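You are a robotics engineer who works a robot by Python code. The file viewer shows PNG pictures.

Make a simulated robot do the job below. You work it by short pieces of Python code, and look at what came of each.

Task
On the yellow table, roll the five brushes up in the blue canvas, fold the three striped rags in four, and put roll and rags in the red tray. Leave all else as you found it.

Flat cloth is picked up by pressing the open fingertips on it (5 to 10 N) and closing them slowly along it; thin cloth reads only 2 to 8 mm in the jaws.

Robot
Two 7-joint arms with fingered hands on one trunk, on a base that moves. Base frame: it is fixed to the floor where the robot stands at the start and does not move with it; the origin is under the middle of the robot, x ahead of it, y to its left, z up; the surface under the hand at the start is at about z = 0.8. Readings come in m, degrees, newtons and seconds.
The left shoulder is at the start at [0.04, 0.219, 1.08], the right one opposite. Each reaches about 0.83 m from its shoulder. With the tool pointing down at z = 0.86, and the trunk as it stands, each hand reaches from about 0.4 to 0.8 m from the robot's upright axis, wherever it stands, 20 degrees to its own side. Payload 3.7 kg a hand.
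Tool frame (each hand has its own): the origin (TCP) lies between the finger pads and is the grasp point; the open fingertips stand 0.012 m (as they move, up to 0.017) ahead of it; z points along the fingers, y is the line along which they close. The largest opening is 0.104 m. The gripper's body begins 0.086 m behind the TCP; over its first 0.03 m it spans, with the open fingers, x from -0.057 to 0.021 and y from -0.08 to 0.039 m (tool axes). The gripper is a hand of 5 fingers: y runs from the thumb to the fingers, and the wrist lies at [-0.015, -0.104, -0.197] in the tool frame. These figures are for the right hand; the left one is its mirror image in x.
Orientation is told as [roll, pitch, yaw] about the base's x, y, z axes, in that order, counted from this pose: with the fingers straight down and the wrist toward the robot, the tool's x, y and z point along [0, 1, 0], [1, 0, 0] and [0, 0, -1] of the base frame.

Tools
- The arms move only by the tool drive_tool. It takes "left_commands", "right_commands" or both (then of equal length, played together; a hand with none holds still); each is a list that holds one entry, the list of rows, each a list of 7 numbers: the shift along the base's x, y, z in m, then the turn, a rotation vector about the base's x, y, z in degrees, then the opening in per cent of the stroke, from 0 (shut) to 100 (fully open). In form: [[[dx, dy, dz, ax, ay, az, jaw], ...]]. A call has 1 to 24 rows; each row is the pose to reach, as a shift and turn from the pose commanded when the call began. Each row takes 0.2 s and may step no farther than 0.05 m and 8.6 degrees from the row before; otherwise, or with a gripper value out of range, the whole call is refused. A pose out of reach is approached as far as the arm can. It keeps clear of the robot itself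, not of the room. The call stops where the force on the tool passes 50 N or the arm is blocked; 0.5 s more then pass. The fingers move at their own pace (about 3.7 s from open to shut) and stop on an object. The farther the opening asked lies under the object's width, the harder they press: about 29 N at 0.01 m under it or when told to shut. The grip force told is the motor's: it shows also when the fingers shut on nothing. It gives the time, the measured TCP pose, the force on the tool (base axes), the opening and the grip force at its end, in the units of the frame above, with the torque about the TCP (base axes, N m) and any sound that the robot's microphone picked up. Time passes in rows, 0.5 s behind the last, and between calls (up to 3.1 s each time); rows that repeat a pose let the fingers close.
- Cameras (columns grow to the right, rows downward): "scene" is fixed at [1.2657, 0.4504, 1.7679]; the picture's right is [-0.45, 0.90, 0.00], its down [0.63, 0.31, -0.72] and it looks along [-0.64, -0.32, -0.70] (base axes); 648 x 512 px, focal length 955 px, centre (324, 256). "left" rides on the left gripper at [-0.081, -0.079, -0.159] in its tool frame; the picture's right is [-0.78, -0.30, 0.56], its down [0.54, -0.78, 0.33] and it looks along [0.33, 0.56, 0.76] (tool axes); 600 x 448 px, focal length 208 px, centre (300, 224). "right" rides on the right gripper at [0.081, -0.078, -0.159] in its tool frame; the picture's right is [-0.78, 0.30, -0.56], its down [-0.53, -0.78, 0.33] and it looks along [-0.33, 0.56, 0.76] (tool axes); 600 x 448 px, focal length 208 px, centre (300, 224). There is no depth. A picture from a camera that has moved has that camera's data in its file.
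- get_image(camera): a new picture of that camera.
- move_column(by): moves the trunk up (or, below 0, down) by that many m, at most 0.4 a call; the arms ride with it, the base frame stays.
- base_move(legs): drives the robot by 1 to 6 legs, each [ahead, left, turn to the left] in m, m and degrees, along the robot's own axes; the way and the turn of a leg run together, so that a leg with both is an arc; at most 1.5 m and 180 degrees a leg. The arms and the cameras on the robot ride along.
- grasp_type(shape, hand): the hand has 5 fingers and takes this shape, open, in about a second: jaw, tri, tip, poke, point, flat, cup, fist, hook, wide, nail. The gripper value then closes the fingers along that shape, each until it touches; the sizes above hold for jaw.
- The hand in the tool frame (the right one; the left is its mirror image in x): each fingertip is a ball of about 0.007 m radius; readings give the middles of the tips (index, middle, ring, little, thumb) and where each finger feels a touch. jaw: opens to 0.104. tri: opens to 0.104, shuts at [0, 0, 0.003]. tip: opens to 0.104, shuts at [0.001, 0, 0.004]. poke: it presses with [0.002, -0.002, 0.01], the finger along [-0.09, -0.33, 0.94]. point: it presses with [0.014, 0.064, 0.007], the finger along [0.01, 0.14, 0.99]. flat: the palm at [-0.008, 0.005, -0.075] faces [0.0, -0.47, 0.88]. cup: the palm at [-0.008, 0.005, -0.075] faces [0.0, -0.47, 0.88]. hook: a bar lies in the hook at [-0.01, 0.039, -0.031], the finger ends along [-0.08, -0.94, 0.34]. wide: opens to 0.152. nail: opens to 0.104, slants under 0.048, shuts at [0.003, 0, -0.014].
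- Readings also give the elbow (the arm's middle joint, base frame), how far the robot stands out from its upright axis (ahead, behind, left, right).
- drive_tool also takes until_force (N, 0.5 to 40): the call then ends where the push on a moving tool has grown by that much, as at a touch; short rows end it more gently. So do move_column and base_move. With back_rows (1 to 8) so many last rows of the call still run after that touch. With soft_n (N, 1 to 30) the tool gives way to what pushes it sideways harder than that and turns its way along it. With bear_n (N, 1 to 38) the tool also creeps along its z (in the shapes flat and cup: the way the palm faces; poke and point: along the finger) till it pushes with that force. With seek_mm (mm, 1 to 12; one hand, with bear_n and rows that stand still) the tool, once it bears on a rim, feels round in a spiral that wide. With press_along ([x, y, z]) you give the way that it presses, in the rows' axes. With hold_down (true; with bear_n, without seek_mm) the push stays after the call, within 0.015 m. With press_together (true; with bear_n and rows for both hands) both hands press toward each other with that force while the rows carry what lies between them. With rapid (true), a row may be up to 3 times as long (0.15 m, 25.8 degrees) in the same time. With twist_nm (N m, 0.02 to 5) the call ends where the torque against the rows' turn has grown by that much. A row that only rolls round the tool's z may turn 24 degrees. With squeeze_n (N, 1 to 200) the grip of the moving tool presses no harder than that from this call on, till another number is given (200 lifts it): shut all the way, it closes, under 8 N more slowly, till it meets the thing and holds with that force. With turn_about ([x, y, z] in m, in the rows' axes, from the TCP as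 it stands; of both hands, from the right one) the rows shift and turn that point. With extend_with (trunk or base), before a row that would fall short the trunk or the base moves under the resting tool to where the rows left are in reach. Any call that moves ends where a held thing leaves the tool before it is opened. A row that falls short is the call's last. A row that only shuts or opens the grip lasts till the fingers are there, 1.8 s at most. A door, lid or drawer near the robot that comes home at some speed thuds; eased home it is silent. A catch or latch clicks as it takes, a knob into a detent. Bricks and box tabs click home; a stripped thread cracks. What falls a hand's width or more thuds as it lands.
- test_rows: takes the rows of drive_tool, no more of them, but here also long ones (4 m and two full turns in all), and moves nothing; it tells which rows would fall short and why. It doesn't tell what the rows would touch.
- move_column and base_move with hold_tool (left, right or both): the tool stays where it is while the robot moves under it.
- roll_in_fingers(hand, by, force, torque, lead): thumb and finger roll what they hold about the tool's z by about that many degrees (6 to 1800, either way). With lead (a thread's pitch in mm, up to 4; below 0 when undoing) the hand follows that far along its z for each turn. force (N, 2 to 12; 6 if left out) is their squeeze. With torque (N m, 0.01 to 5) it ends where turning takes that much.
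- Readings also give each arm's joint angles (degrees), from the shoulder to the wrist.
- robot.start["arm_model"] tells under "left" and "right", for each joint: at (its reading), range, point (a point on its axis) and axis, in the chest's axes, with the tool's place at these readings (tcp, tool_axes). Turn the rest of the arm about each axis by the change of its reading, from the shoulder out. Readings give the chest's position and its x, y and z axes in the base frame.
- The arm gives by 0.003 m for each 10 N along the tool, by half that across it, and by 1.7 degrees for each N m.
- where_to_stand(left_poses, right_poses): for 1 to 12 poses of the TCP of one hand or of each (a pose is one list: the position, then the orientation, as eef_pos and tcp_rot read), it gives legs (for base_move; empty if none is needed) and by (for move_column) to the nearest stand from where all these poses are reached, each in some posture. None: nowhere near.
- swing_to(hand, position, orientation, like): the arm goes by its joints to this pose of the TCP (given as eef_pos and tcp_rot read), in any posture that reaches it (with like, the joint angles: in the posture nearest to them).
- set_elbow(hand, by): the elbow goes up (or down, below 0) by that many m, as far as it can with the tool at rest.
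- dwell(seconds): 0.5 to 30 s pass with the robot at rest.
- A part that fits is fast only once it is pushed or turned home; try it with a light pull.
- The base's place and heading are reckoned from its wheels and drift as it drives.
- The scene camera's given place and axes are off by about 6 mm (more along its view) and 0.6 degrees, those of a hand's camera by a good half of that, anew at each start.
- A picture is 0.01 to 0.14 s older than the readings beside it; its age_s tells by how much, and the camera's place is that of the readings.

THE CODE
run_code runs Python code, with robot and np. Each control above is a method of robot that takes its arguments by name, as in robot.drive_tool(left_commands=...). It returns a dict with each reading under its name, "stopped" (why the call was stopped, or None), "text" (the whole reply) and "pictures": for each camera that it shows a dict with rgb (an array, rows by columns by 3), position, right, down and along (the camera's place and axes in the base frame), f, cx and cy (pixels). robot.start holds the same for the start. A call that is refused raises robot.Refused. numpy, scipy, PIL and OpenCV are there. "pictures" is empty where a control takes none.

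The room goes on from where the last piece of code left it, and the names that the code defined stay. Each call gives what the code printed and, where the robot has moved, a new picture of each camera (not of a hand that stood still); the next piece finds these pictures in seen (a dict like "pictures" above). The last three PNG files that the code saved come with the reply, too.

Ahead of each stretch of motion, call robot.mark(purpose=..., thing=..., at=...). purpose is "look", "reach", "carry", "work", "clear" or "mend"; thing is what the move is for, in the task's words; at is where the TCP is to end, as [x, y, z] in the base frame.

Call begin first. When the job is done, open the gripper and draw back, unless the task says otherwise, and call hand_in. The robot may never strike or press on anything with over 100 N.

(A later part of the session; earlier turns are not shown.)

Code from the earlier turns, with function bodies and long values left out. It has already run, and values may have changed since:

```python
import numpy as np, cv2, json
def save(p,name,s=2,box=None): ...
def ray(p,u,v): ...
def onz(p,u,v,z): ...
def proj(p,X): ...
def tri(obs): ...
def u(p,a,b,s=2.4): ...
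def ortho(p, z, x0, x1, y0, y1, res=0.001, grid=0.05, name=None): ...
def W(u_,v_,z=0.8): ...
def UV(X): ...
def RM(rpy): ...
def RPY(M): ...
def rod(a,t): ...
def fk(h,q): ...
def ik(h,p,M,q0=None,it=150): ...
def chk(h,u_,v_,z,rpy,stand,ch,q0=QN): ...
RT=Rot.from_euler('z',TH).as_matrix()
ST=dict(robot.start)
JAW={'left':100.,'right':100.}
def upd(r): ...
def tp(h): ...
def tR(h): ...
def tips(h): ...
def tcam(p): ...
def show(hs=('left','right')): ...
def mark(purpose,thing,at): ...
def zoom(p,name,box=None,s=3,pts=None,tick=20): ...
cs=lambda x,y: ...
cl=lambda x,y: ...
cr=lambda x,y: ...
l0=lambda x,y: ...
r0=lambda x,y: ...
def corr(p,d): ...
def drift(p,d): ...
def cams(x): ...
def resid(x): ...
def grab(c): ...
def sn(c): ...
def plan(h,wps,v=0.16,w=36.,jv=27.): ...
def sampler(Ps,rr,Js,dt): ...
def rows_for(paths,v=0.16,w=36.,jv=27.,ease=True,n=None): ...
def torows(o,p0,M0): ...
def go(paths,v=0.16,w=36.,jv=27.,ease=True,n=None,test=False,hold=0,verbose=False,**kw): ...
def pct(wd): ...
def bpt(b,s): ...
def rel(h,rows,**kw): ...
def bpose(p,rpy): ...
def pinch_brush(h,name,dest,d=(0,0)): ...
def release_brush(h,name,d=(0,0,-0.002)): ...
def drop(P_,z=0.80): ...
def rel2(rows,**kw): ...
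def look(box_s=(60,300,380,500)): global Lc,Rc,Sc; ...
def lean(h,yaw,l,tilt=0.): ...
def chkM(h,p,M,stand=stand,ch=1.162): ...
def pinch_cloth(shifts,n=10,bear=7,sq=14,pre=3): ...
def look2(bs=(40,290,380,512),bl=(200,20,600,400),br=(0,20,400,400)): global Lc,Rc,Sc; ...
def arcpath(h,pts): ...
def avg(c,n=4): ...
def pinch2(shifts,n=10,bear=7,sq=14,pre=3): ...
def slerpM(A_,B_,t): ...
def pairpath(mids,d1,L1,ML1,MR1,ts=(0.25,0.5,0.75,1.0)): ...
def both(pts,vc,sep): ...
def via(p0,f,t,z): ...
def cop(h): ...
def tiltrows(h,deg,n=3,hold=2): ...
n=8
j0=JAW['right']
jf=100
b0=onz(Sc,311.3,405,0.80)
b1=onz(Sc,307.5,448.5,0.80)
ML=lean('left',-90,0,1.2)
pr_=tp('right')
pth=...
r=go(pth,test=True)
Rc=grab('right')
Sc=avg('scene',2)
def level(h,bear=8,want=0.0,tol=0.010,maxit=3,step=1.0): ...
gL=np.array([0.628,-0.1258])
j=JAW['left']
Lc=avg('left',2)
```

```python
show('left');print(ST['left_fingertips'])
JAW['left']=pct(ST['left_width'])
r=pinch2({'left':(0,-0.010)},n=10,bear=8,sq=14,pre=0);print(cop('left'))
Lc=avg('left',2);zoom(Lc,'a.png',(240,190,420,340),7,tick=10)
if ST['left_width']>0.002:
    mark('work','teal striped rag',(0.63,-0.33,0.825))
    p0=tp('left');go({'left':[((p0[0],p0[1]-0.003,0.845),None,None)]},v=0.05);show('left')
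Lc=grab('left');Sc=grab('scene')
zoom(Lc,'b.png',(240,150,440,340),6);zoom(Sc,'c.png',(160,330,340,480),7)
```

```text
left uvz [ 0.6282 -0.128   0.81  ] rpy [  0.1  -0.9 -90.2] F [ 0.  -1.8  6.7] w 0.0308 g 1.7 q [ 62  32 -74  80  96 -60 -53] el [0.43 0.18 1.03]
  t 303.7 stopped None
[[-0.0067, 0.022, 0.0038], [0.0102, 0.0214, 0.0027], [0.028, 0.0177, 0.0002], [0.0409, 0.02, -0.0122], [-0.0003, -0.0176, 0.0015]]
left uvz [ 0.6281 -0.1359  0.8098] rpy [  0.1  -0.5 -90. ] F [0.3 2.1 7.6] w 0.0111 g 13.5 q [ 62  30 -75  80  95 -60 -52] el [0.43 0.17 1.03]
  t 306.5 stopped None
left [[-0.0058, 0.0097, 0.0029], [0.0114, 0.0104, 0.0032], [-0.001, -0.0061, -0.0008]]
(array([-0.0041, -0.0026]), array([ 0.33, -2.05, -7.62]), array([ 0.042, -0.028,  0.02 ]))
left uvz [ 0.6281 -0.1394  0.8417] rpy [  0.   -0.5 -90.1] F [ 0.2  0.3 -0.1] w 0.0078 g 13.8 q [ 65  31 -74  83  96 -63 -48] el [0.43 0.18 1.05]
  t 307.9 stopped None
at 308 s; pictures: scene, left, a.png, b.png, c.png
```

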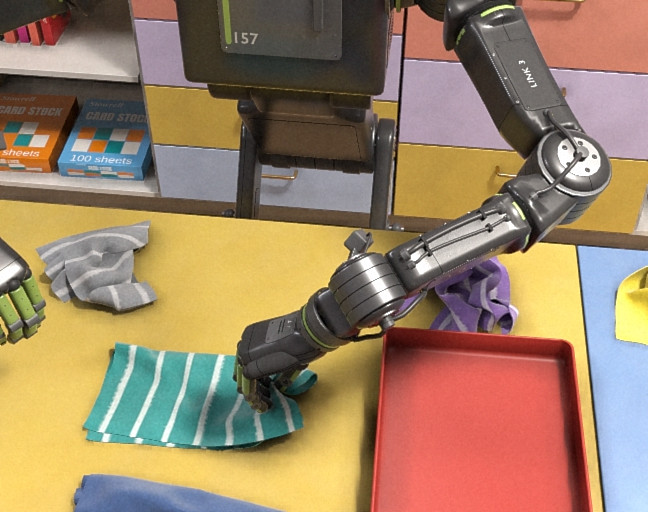

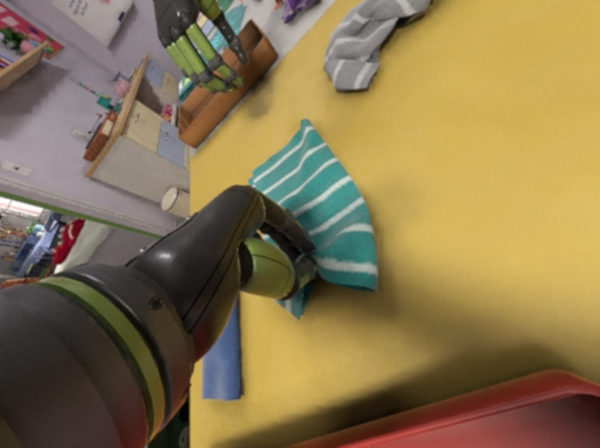

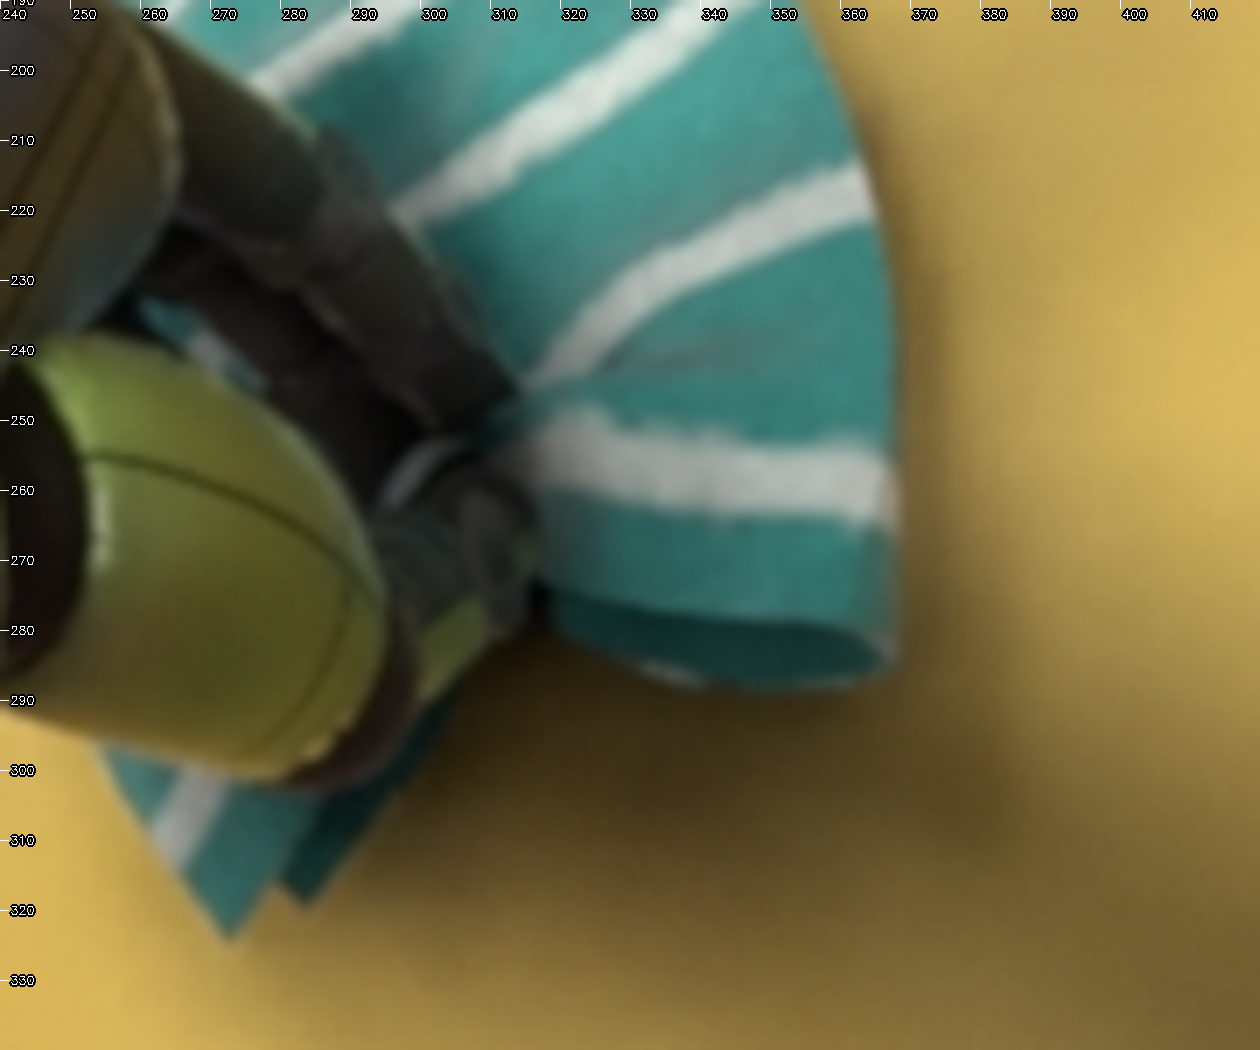

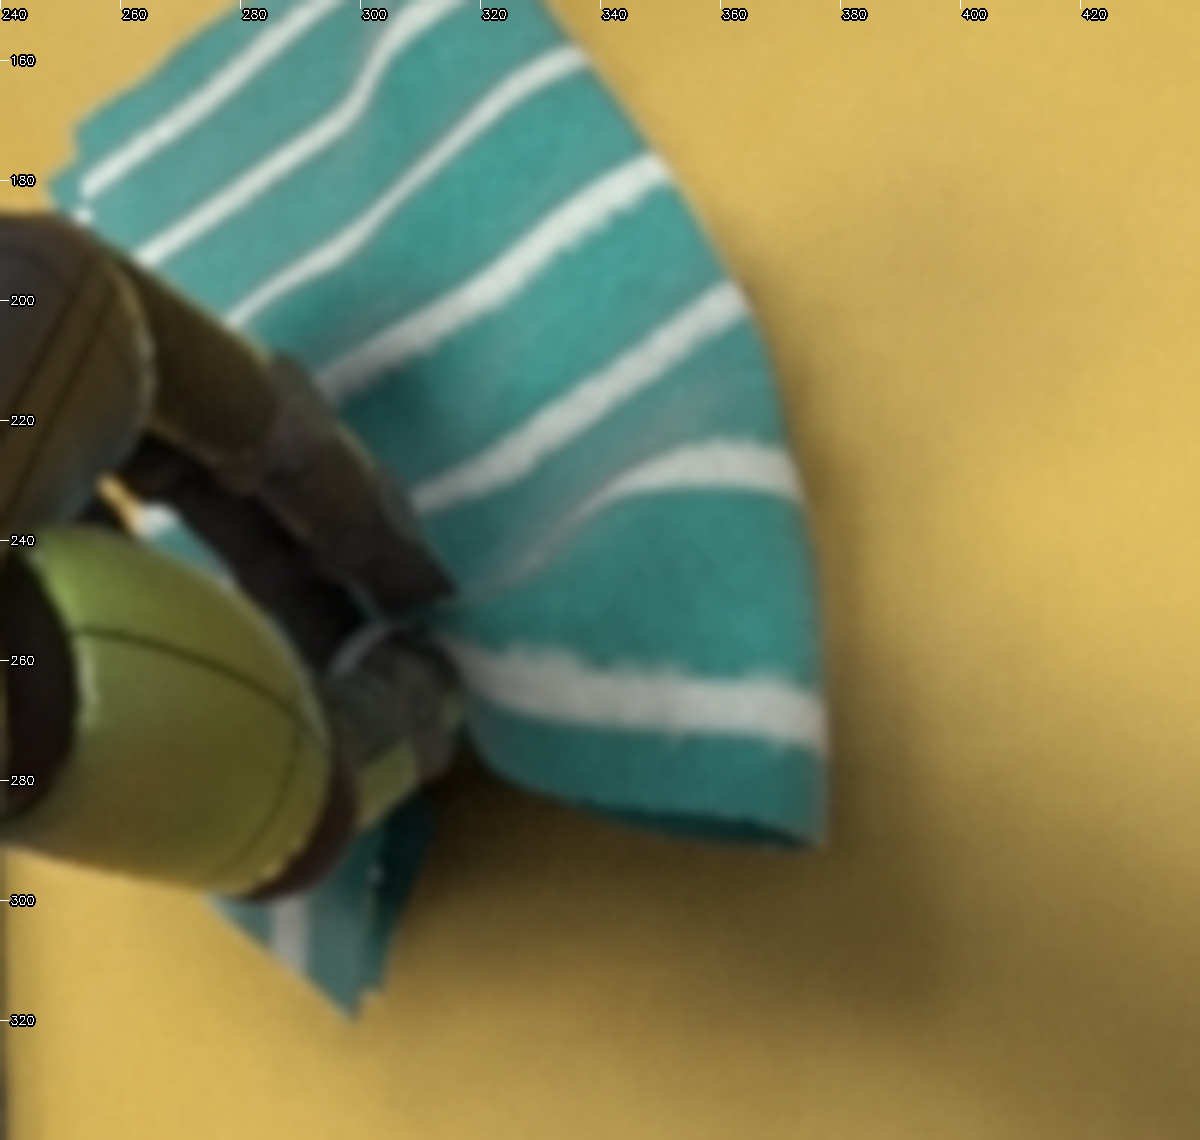

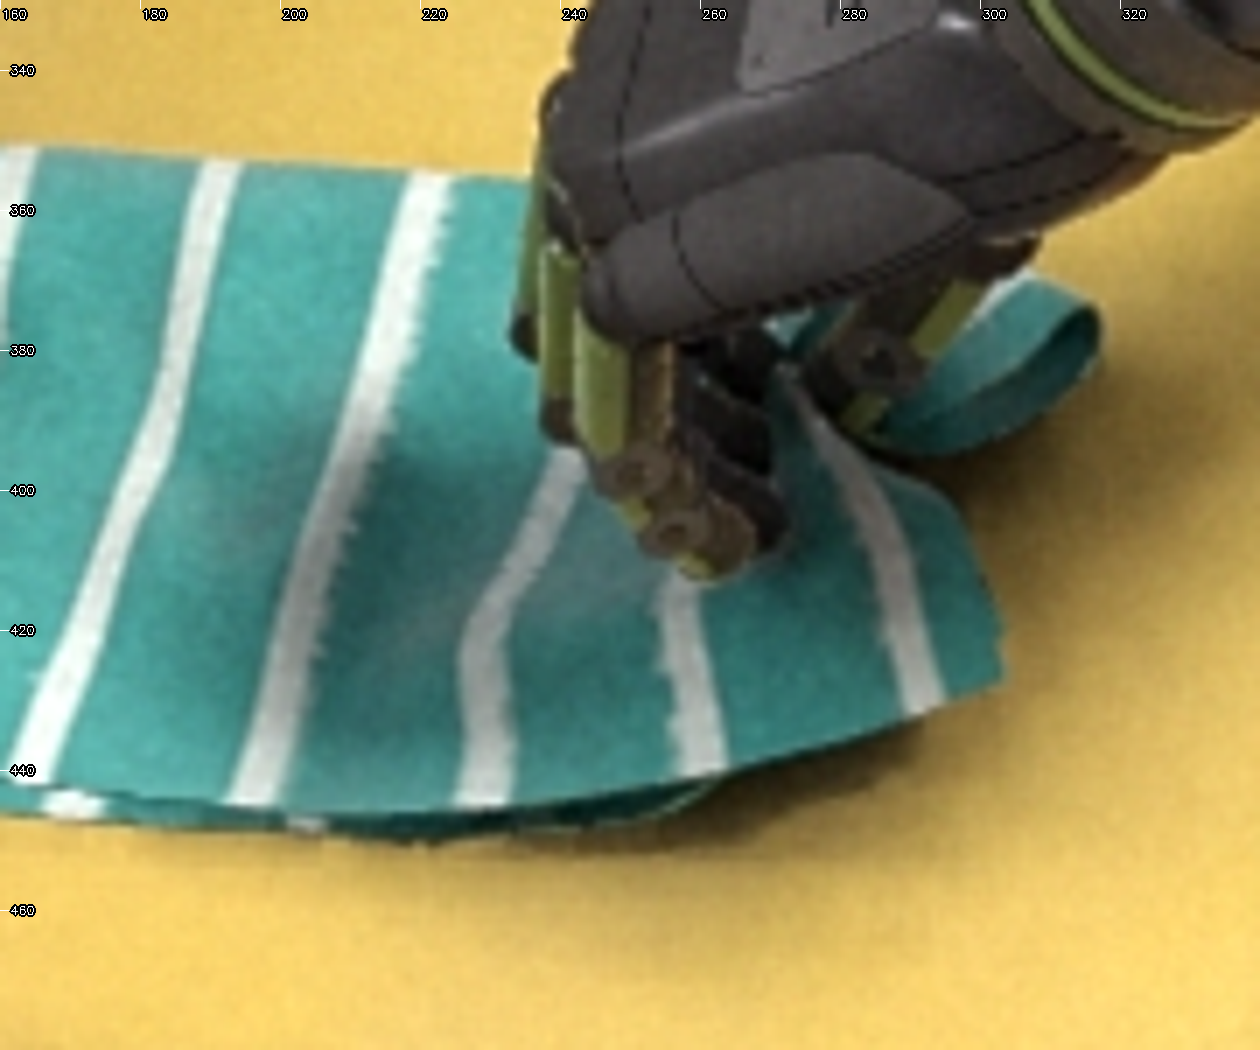

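```python
st2=(0.14,-0.343)
for v_,z_,t_ in [(-0.14,0.842,0),(-0.245,0.897,-33),(-0.327,0.835,-55)]: print(chkM('left',(0.63,v_,z_),lean('left',-90,0,t_),st2))
mark('work','teal striped rag',(0.631,-0.325,0.835))
r=upd(robot.base_move(legs=[[0,-0.15,0]],hold_tool='left'));show();print(r['stopped'],UV(np.r_[ST['chest position']]) if False else RT.T@np.array(ST['chest position']))
wp=[(-0.155,0.868,-8),(-0.195,0.893,-20),(-0.245,0.896,-33),(-0.292,0.870,-46),(-0.315,0.848,-53)]
pth={'left':[((0.629,v_,z_),lean('left',-90,0,t_),None) for v_,z_,t_ in wp]}
r=go(pth,test=True)
if 'every row' in r['text']:
    go(pth,v=0.08,w=25);show('left')
Lc=grab('left');Sc=grab('scene');Rc=grab('right')
zoom(Lc,'a.png',(220,140,500,400),4.4);zoom(Rc,'b.png',(140,0,420,240),4.4);zoom(Sc,'c.png',(50,310,280,470),5.6)
```

```text
ok 0.000 [ 58  46 -62  81 101 -73 -66] el [0.38 0.09 1.05]
ok 0.000 [ 82  22 -86  81  85 -86 -31] el [ 0.48 -0.02  1.12]
ok 0.000 [ 78  -9 -98  49  76 -93 -30] el [ 0.48 -0.19  1.1 ]
left uvz [ 0.6274 -0.1359  0.8412] rpy [  0.   -0.5 -90.1] F [-0.   0.2  0.4] w 0.0078 g 13.5 q [ 61  48 -68  82 106 -70 -67] el [0.38 0.1  1.06]
right uvz [ 0.5988 -0.6175  0.896 ] rpy [ 0.4  0.6 60.3] F [-0.1  0.3  0.1] w 0.0348 g 0.1 q [ 51  66 -52 101  96 -63 -35] el [ 0.3  -0.84  1.08]
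  t 311.7 stopped None
None [ 0.13922154 -0.3391761   1.1605    ]
9 rows: every row is in reach
left fingertips at the last pose, as now bent (base frame): [[0.694, -0.095, 0.838], [0.71, -0.089, 0.838], [0.724, -0.083, 0.844], [0.742, -0.089, 0.849], [0.696, -0.086, 0.851]]
left uvz [ 0.6294 -0.3146  0.8476] rpy [ -0.1  52.9 -90.3] F [0.2 0.7 0.4] w 0.0076 g 14.0 q [ 79  -4 -94  56  75 -95 -29] el [ 0.49 -0.16  1.1 ]
  t 315.2 stopped None
at 315 s; pictures: scene, right, left, a.png, b.png, c.png
```

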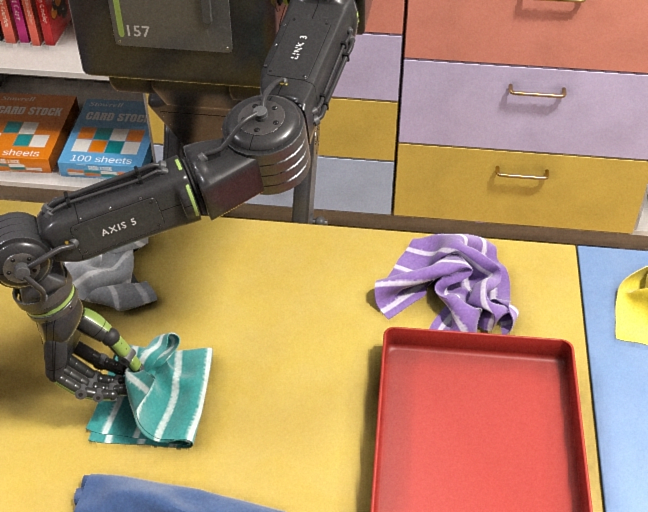

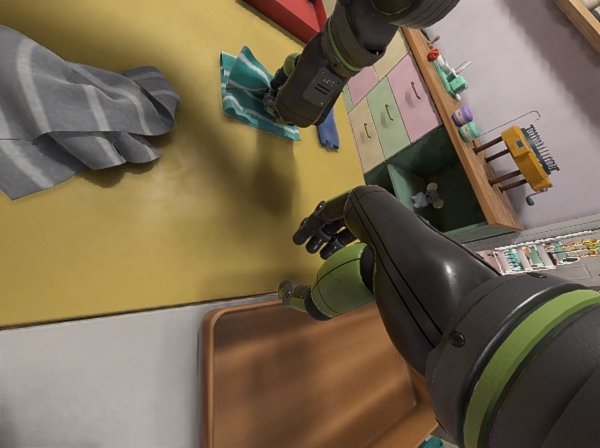

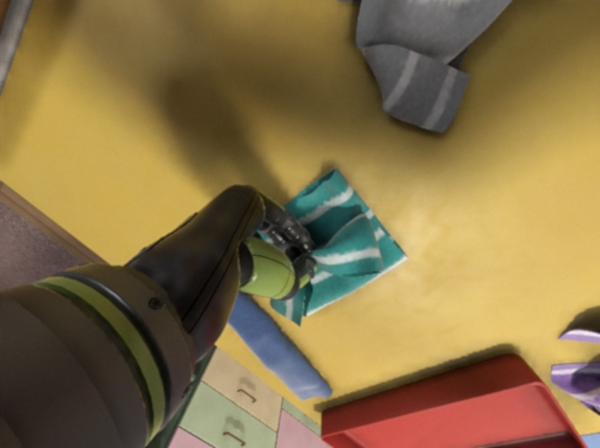

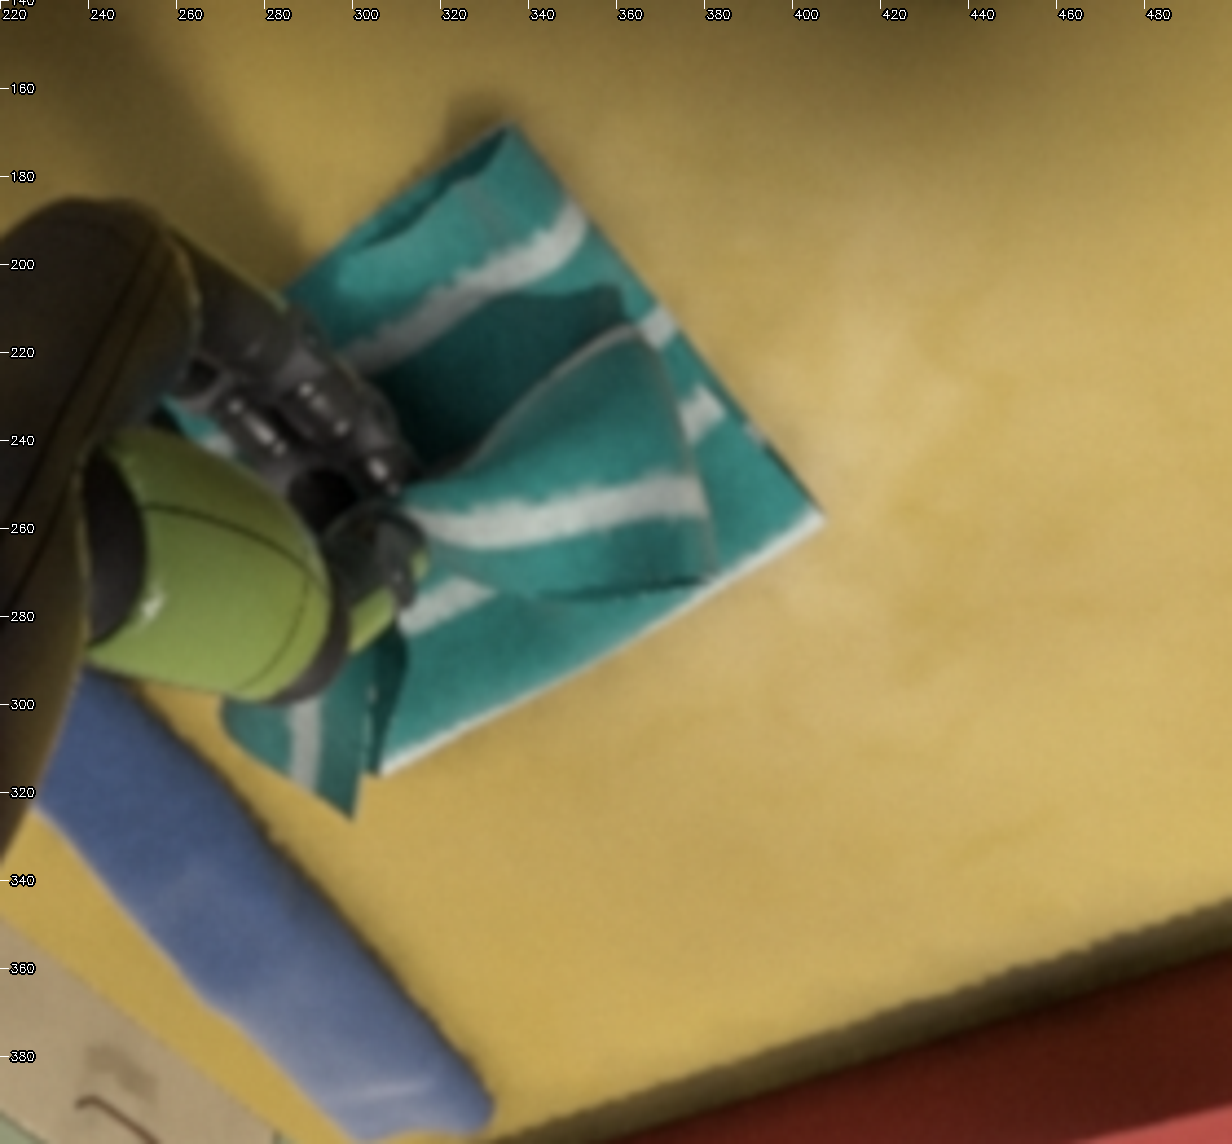

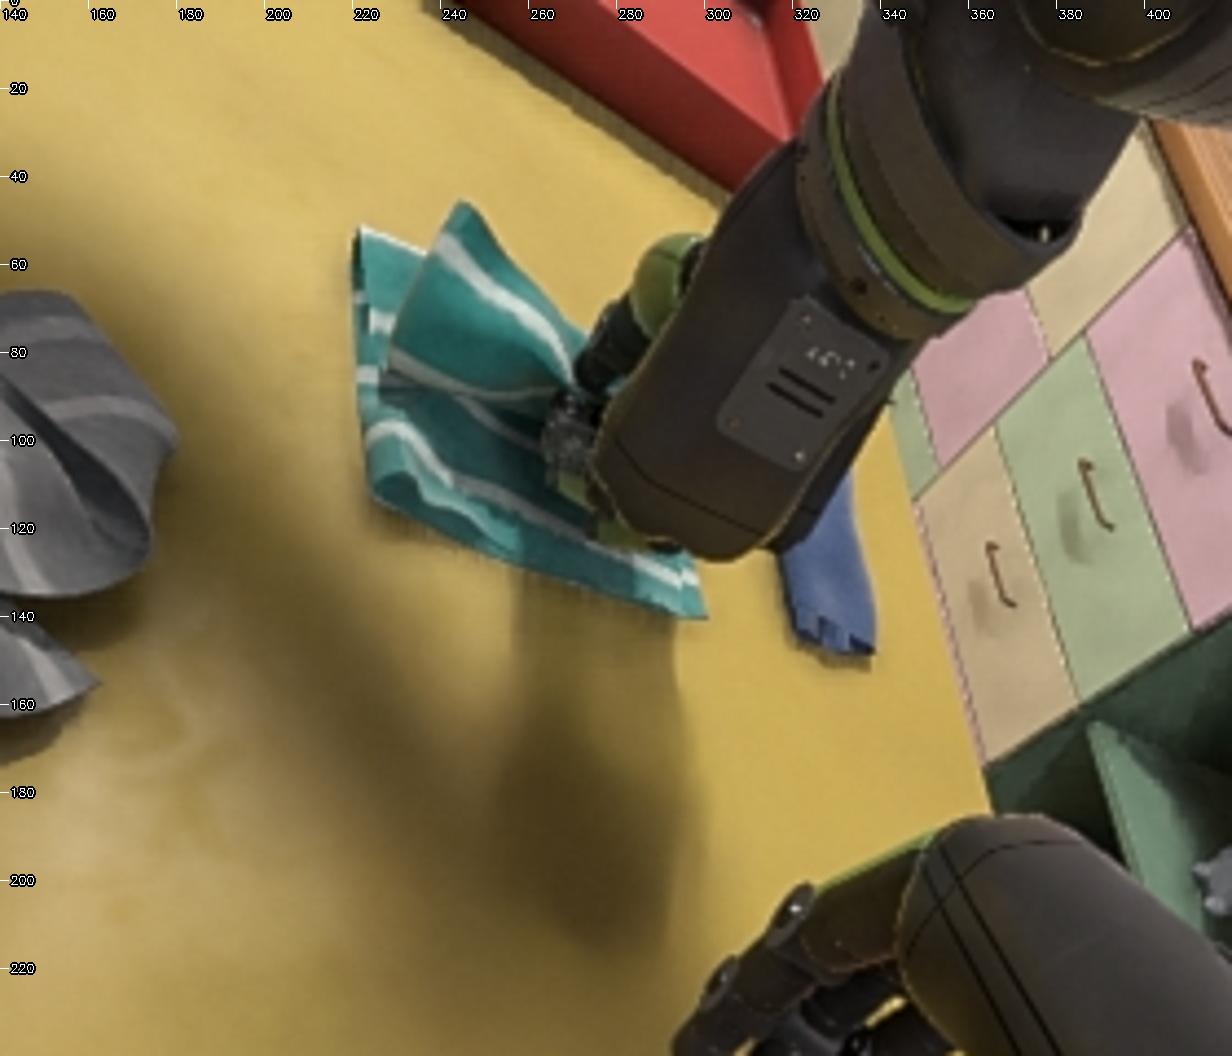

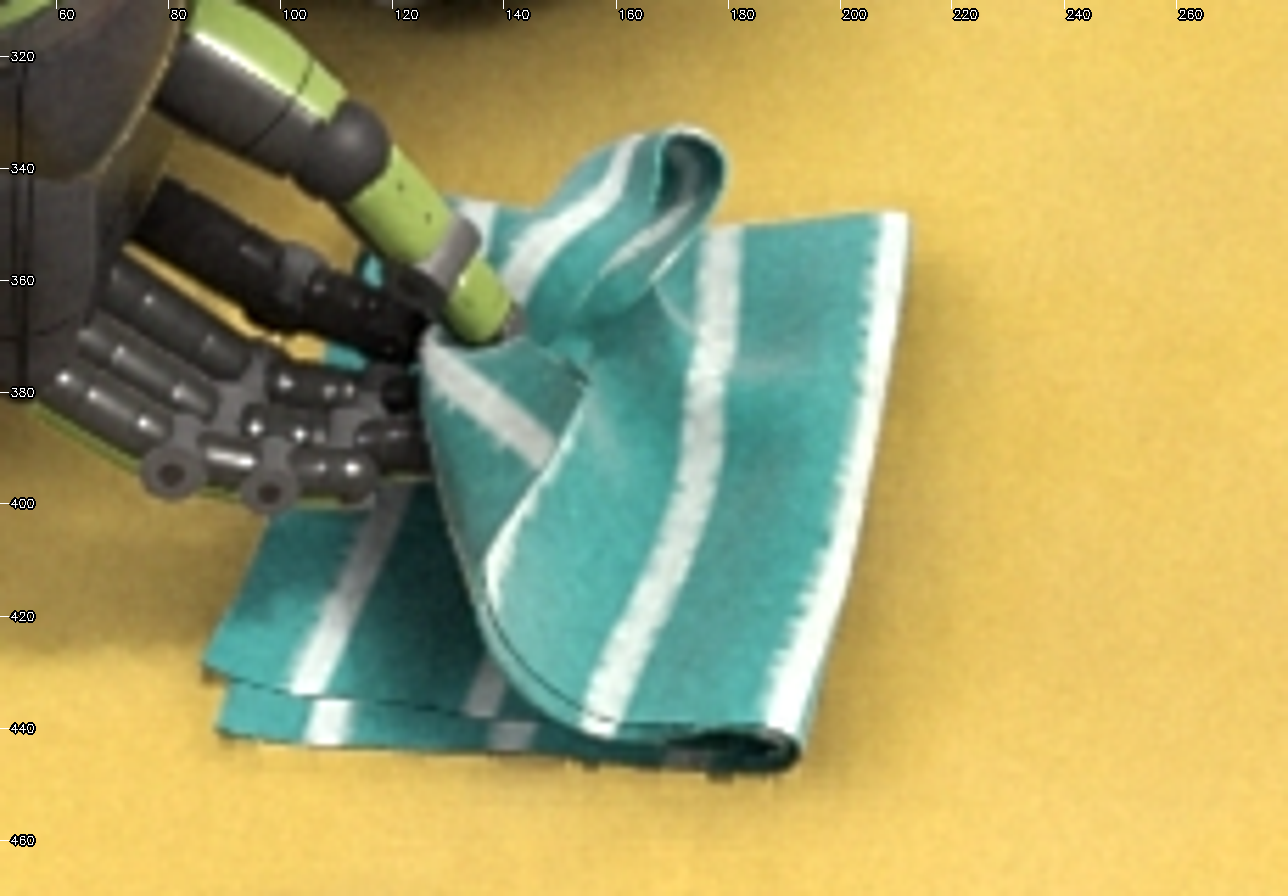

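```python
M1=lean('left',-90,0,-66);P1=np.array([0.629,-0.329,0.841])
y=M1[:,1]
pth={'left':[(P1,M1,None)]}
r=go(pth,test=True)
if 'every row' in r['text']:
    go(pth,v=0.05,w=20);show('left')
    Sc=grab('scene');zoom(Sc,'a.png',(50,310,280,470),5.6)
    mark('clear','teal striped rag',(0.62,-0.37,0.89))
    pth={'left':[(P1-0.012*y+[0,-0.003,0],M1,pct(0.030)),(P1-0.022*y+[0,-0.012,0.002],M1,pct(0.052)),(P1+[0,-0.045,0.034],lean('left',-90,0,-55),pct(0.056)),(P1+[-0.003,-0.06,0.075],lean('left',-90,0,-38),pct(0.056))]}
    r=go(pth,test=True)
    if 'every row' in r['text']: go(pth,v=0.06,w=25,jv=25);show('left')
Lc=grab('left');Sc=grab('scene')
zoom(Lc,'b.png',(260,180,500,400),5);zoom(Sc,'c.png',(50,310,280,470),5.6)
```

```text
3 rows: every row is in reach
left fingertips at the last pose, as now bent (base frame): [[0.697, -0.106, 0.831], [0.713, -0.1, 0.832], [0.729, -0.096, 0.837], [0.747, -0.102, 0.839], [0.7, -0.1, 0.845]]
left uvz [ 0.6288 -0.3297  0.8411] rpy [  0.   66.2 -89.7] F [0.4 0.7 0.2] w 0.0076 g 14.3 q [  76  -20 -100   32   71 -100  -35] el [ 0.46 -0.25  1.09]
  t 316.6 stopped None
15 rows: every row is in reach
left fingertips at the last pose, as now bent (base frame): [[0.716, -0.167, 0.907], [0.732, -0.161, 0.908], [0.746, -0.155, 0.913], [0.764, -0.159, 0.921], [0.717, -0.156, 0.918]]
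left uvz [ 0.626  -0.3883  0.9163] rpy [  0.   37.7 -90.2] F [0.3 0.2 0. ] w 0.0548 g 0.1 q [ 84  -6 -84  58  81 -93 -27] el [ 0.49 -0.17  1.13]
  t 321.1 stopped None
at 321 s; pictures: scene, left, a.png, b.png, c.png
```

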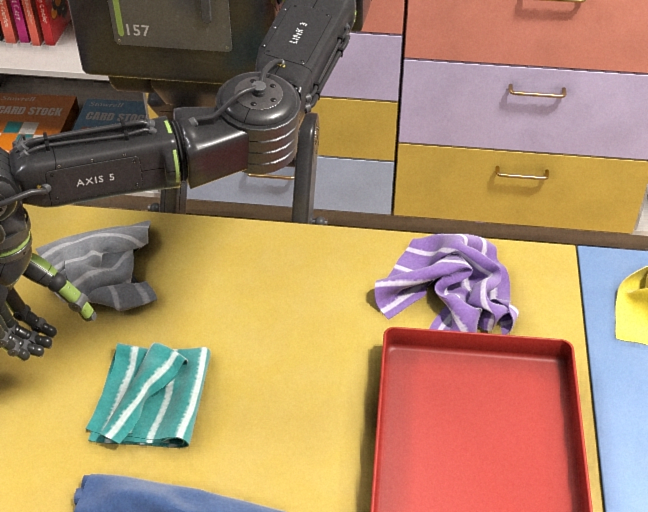

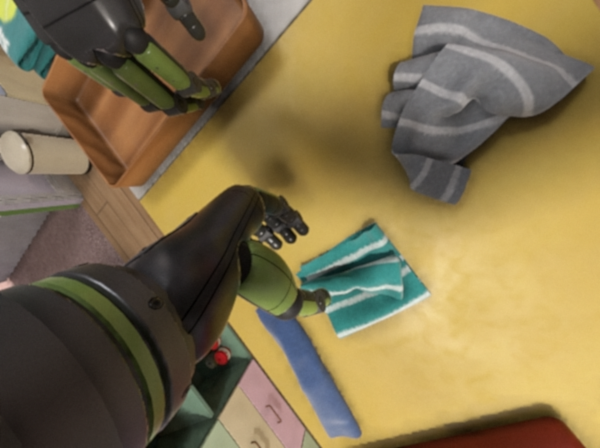

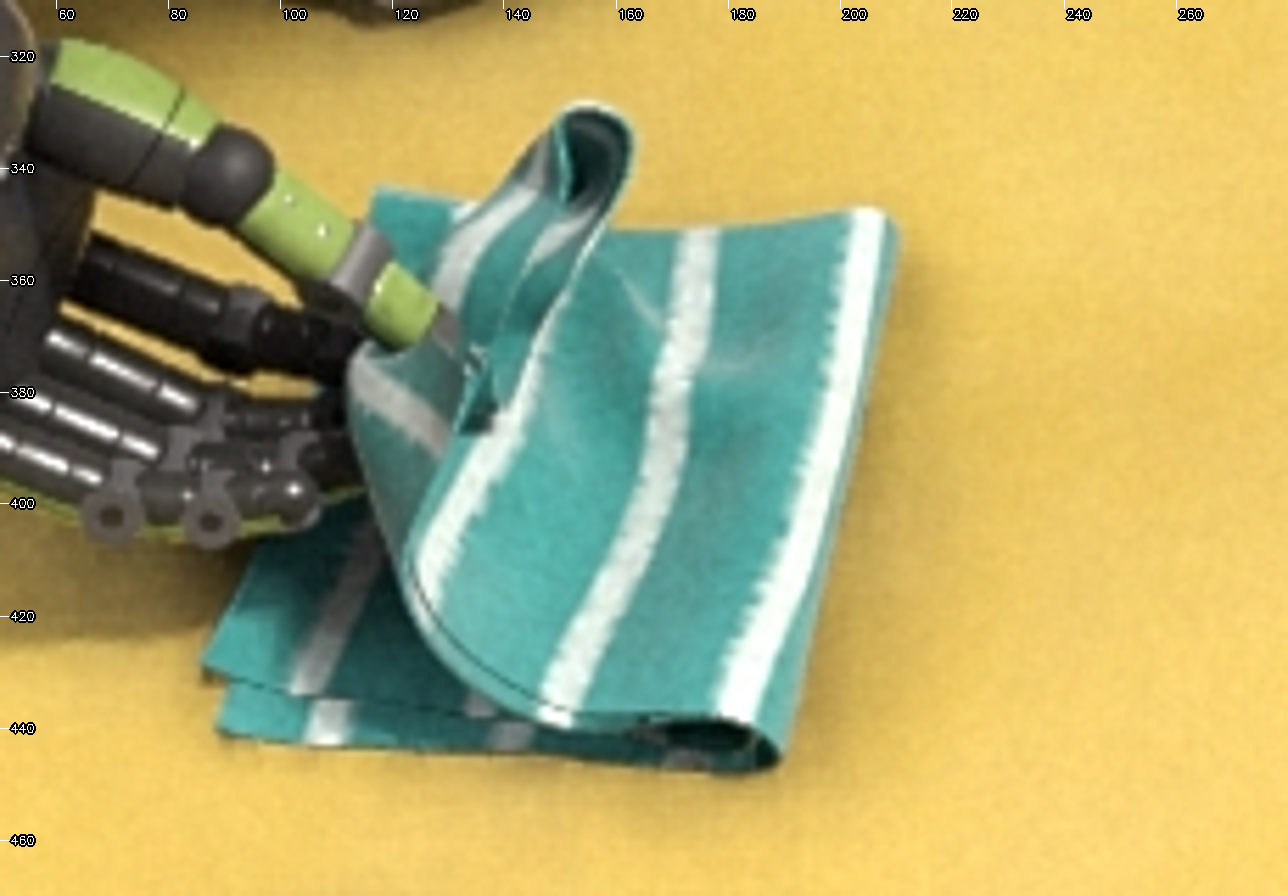

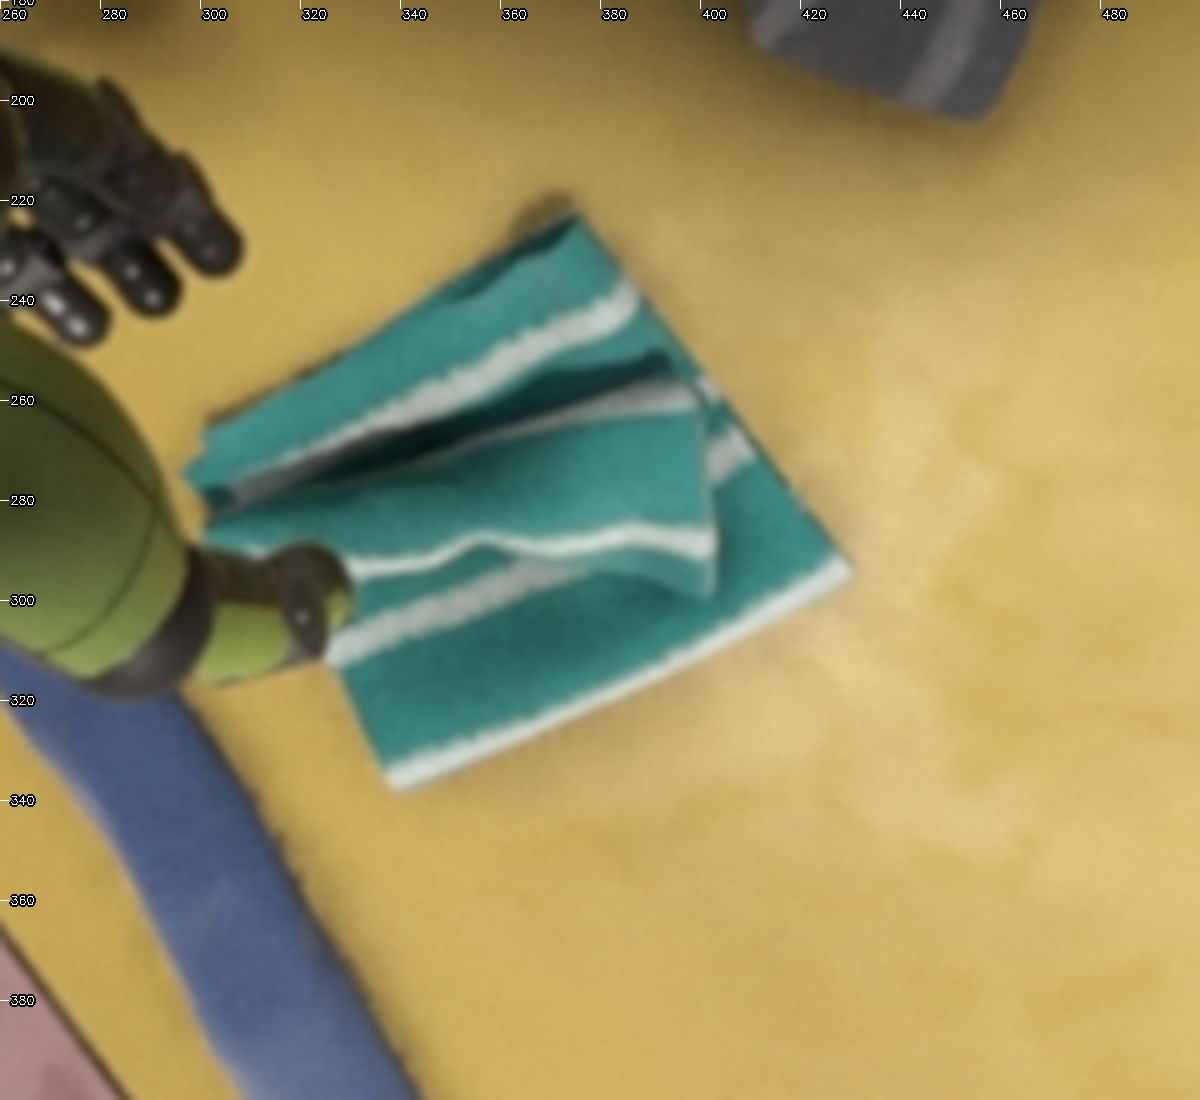

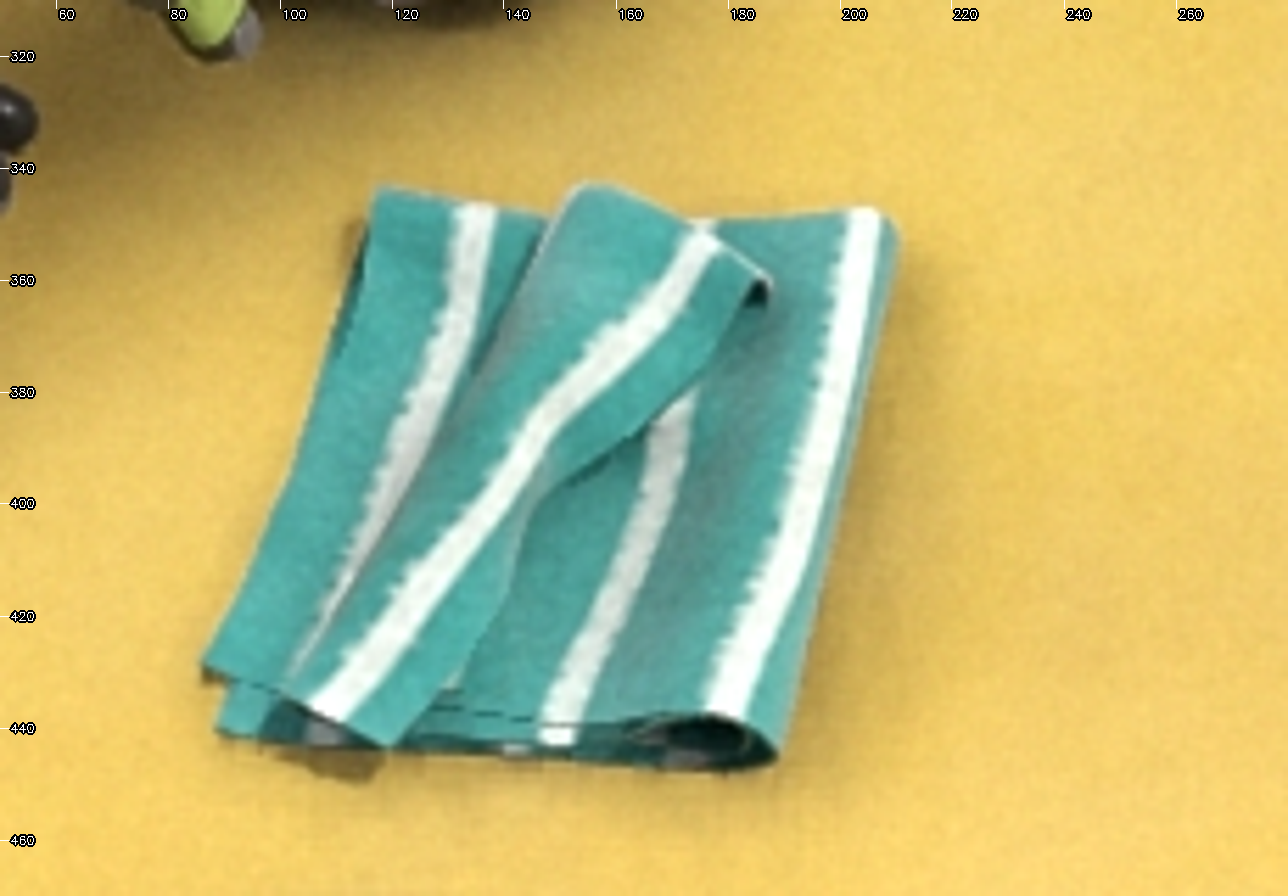

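```python
Lc=avg('left',3);Sc=avg('scene',3);Rc=avg('right',3)
zoom(Rc,'a.png',(205,25,325,155),9,tick=10);zoom(Lc,'b.png',(285,210,440,350),8,tick=10);zoom(Sc,'c.png',(75,330,225,460),8.5,tick=10)
for nm,s,l_ in [('flapcorner',(187,361),(402,299.5)),('stripe end',(175,352),(402.5,288)),('crease top',(156,343),(399,262)),('spine2 near',(208,348),(430,294)),('right near',(117,343.5),(375.5,222.5)),('spine2 far',(183,438),(339,337)),('mid',(147,392),(357,288))]:
    print(nm,tri([(Sc,*s),(Lc,*l_)]))
```

```text
flapcorner (array([ 0.5879, -0.2636,  0.8228]), array([0.0024, 0.0024]))
stripe end (array([ 0.5786, -0.2805,  0.8275]), array([0.003, 0.003]))
crease top (array([ 0.5636, -0.3103,  0.8227]), array([0.0024, 0.0024]))
spine2 near (array([ 0.5545, -0.246 ,  0.8104]), array([0.0009, 0.0009]))
right near (array([ 0.5597, -0.366 ,  0.8081]), array([0.0019, 0.0019]))
spine2 far (array([ 0.7001, -0.2441,  0.815 ]), array([0.0008, 0.0008]))
mid (array([ 0.6338, -0.3025,  0.8127]), array([0.0049, 0.0049]))
at 321 s; pictures: a.png, b.png, c.png
```

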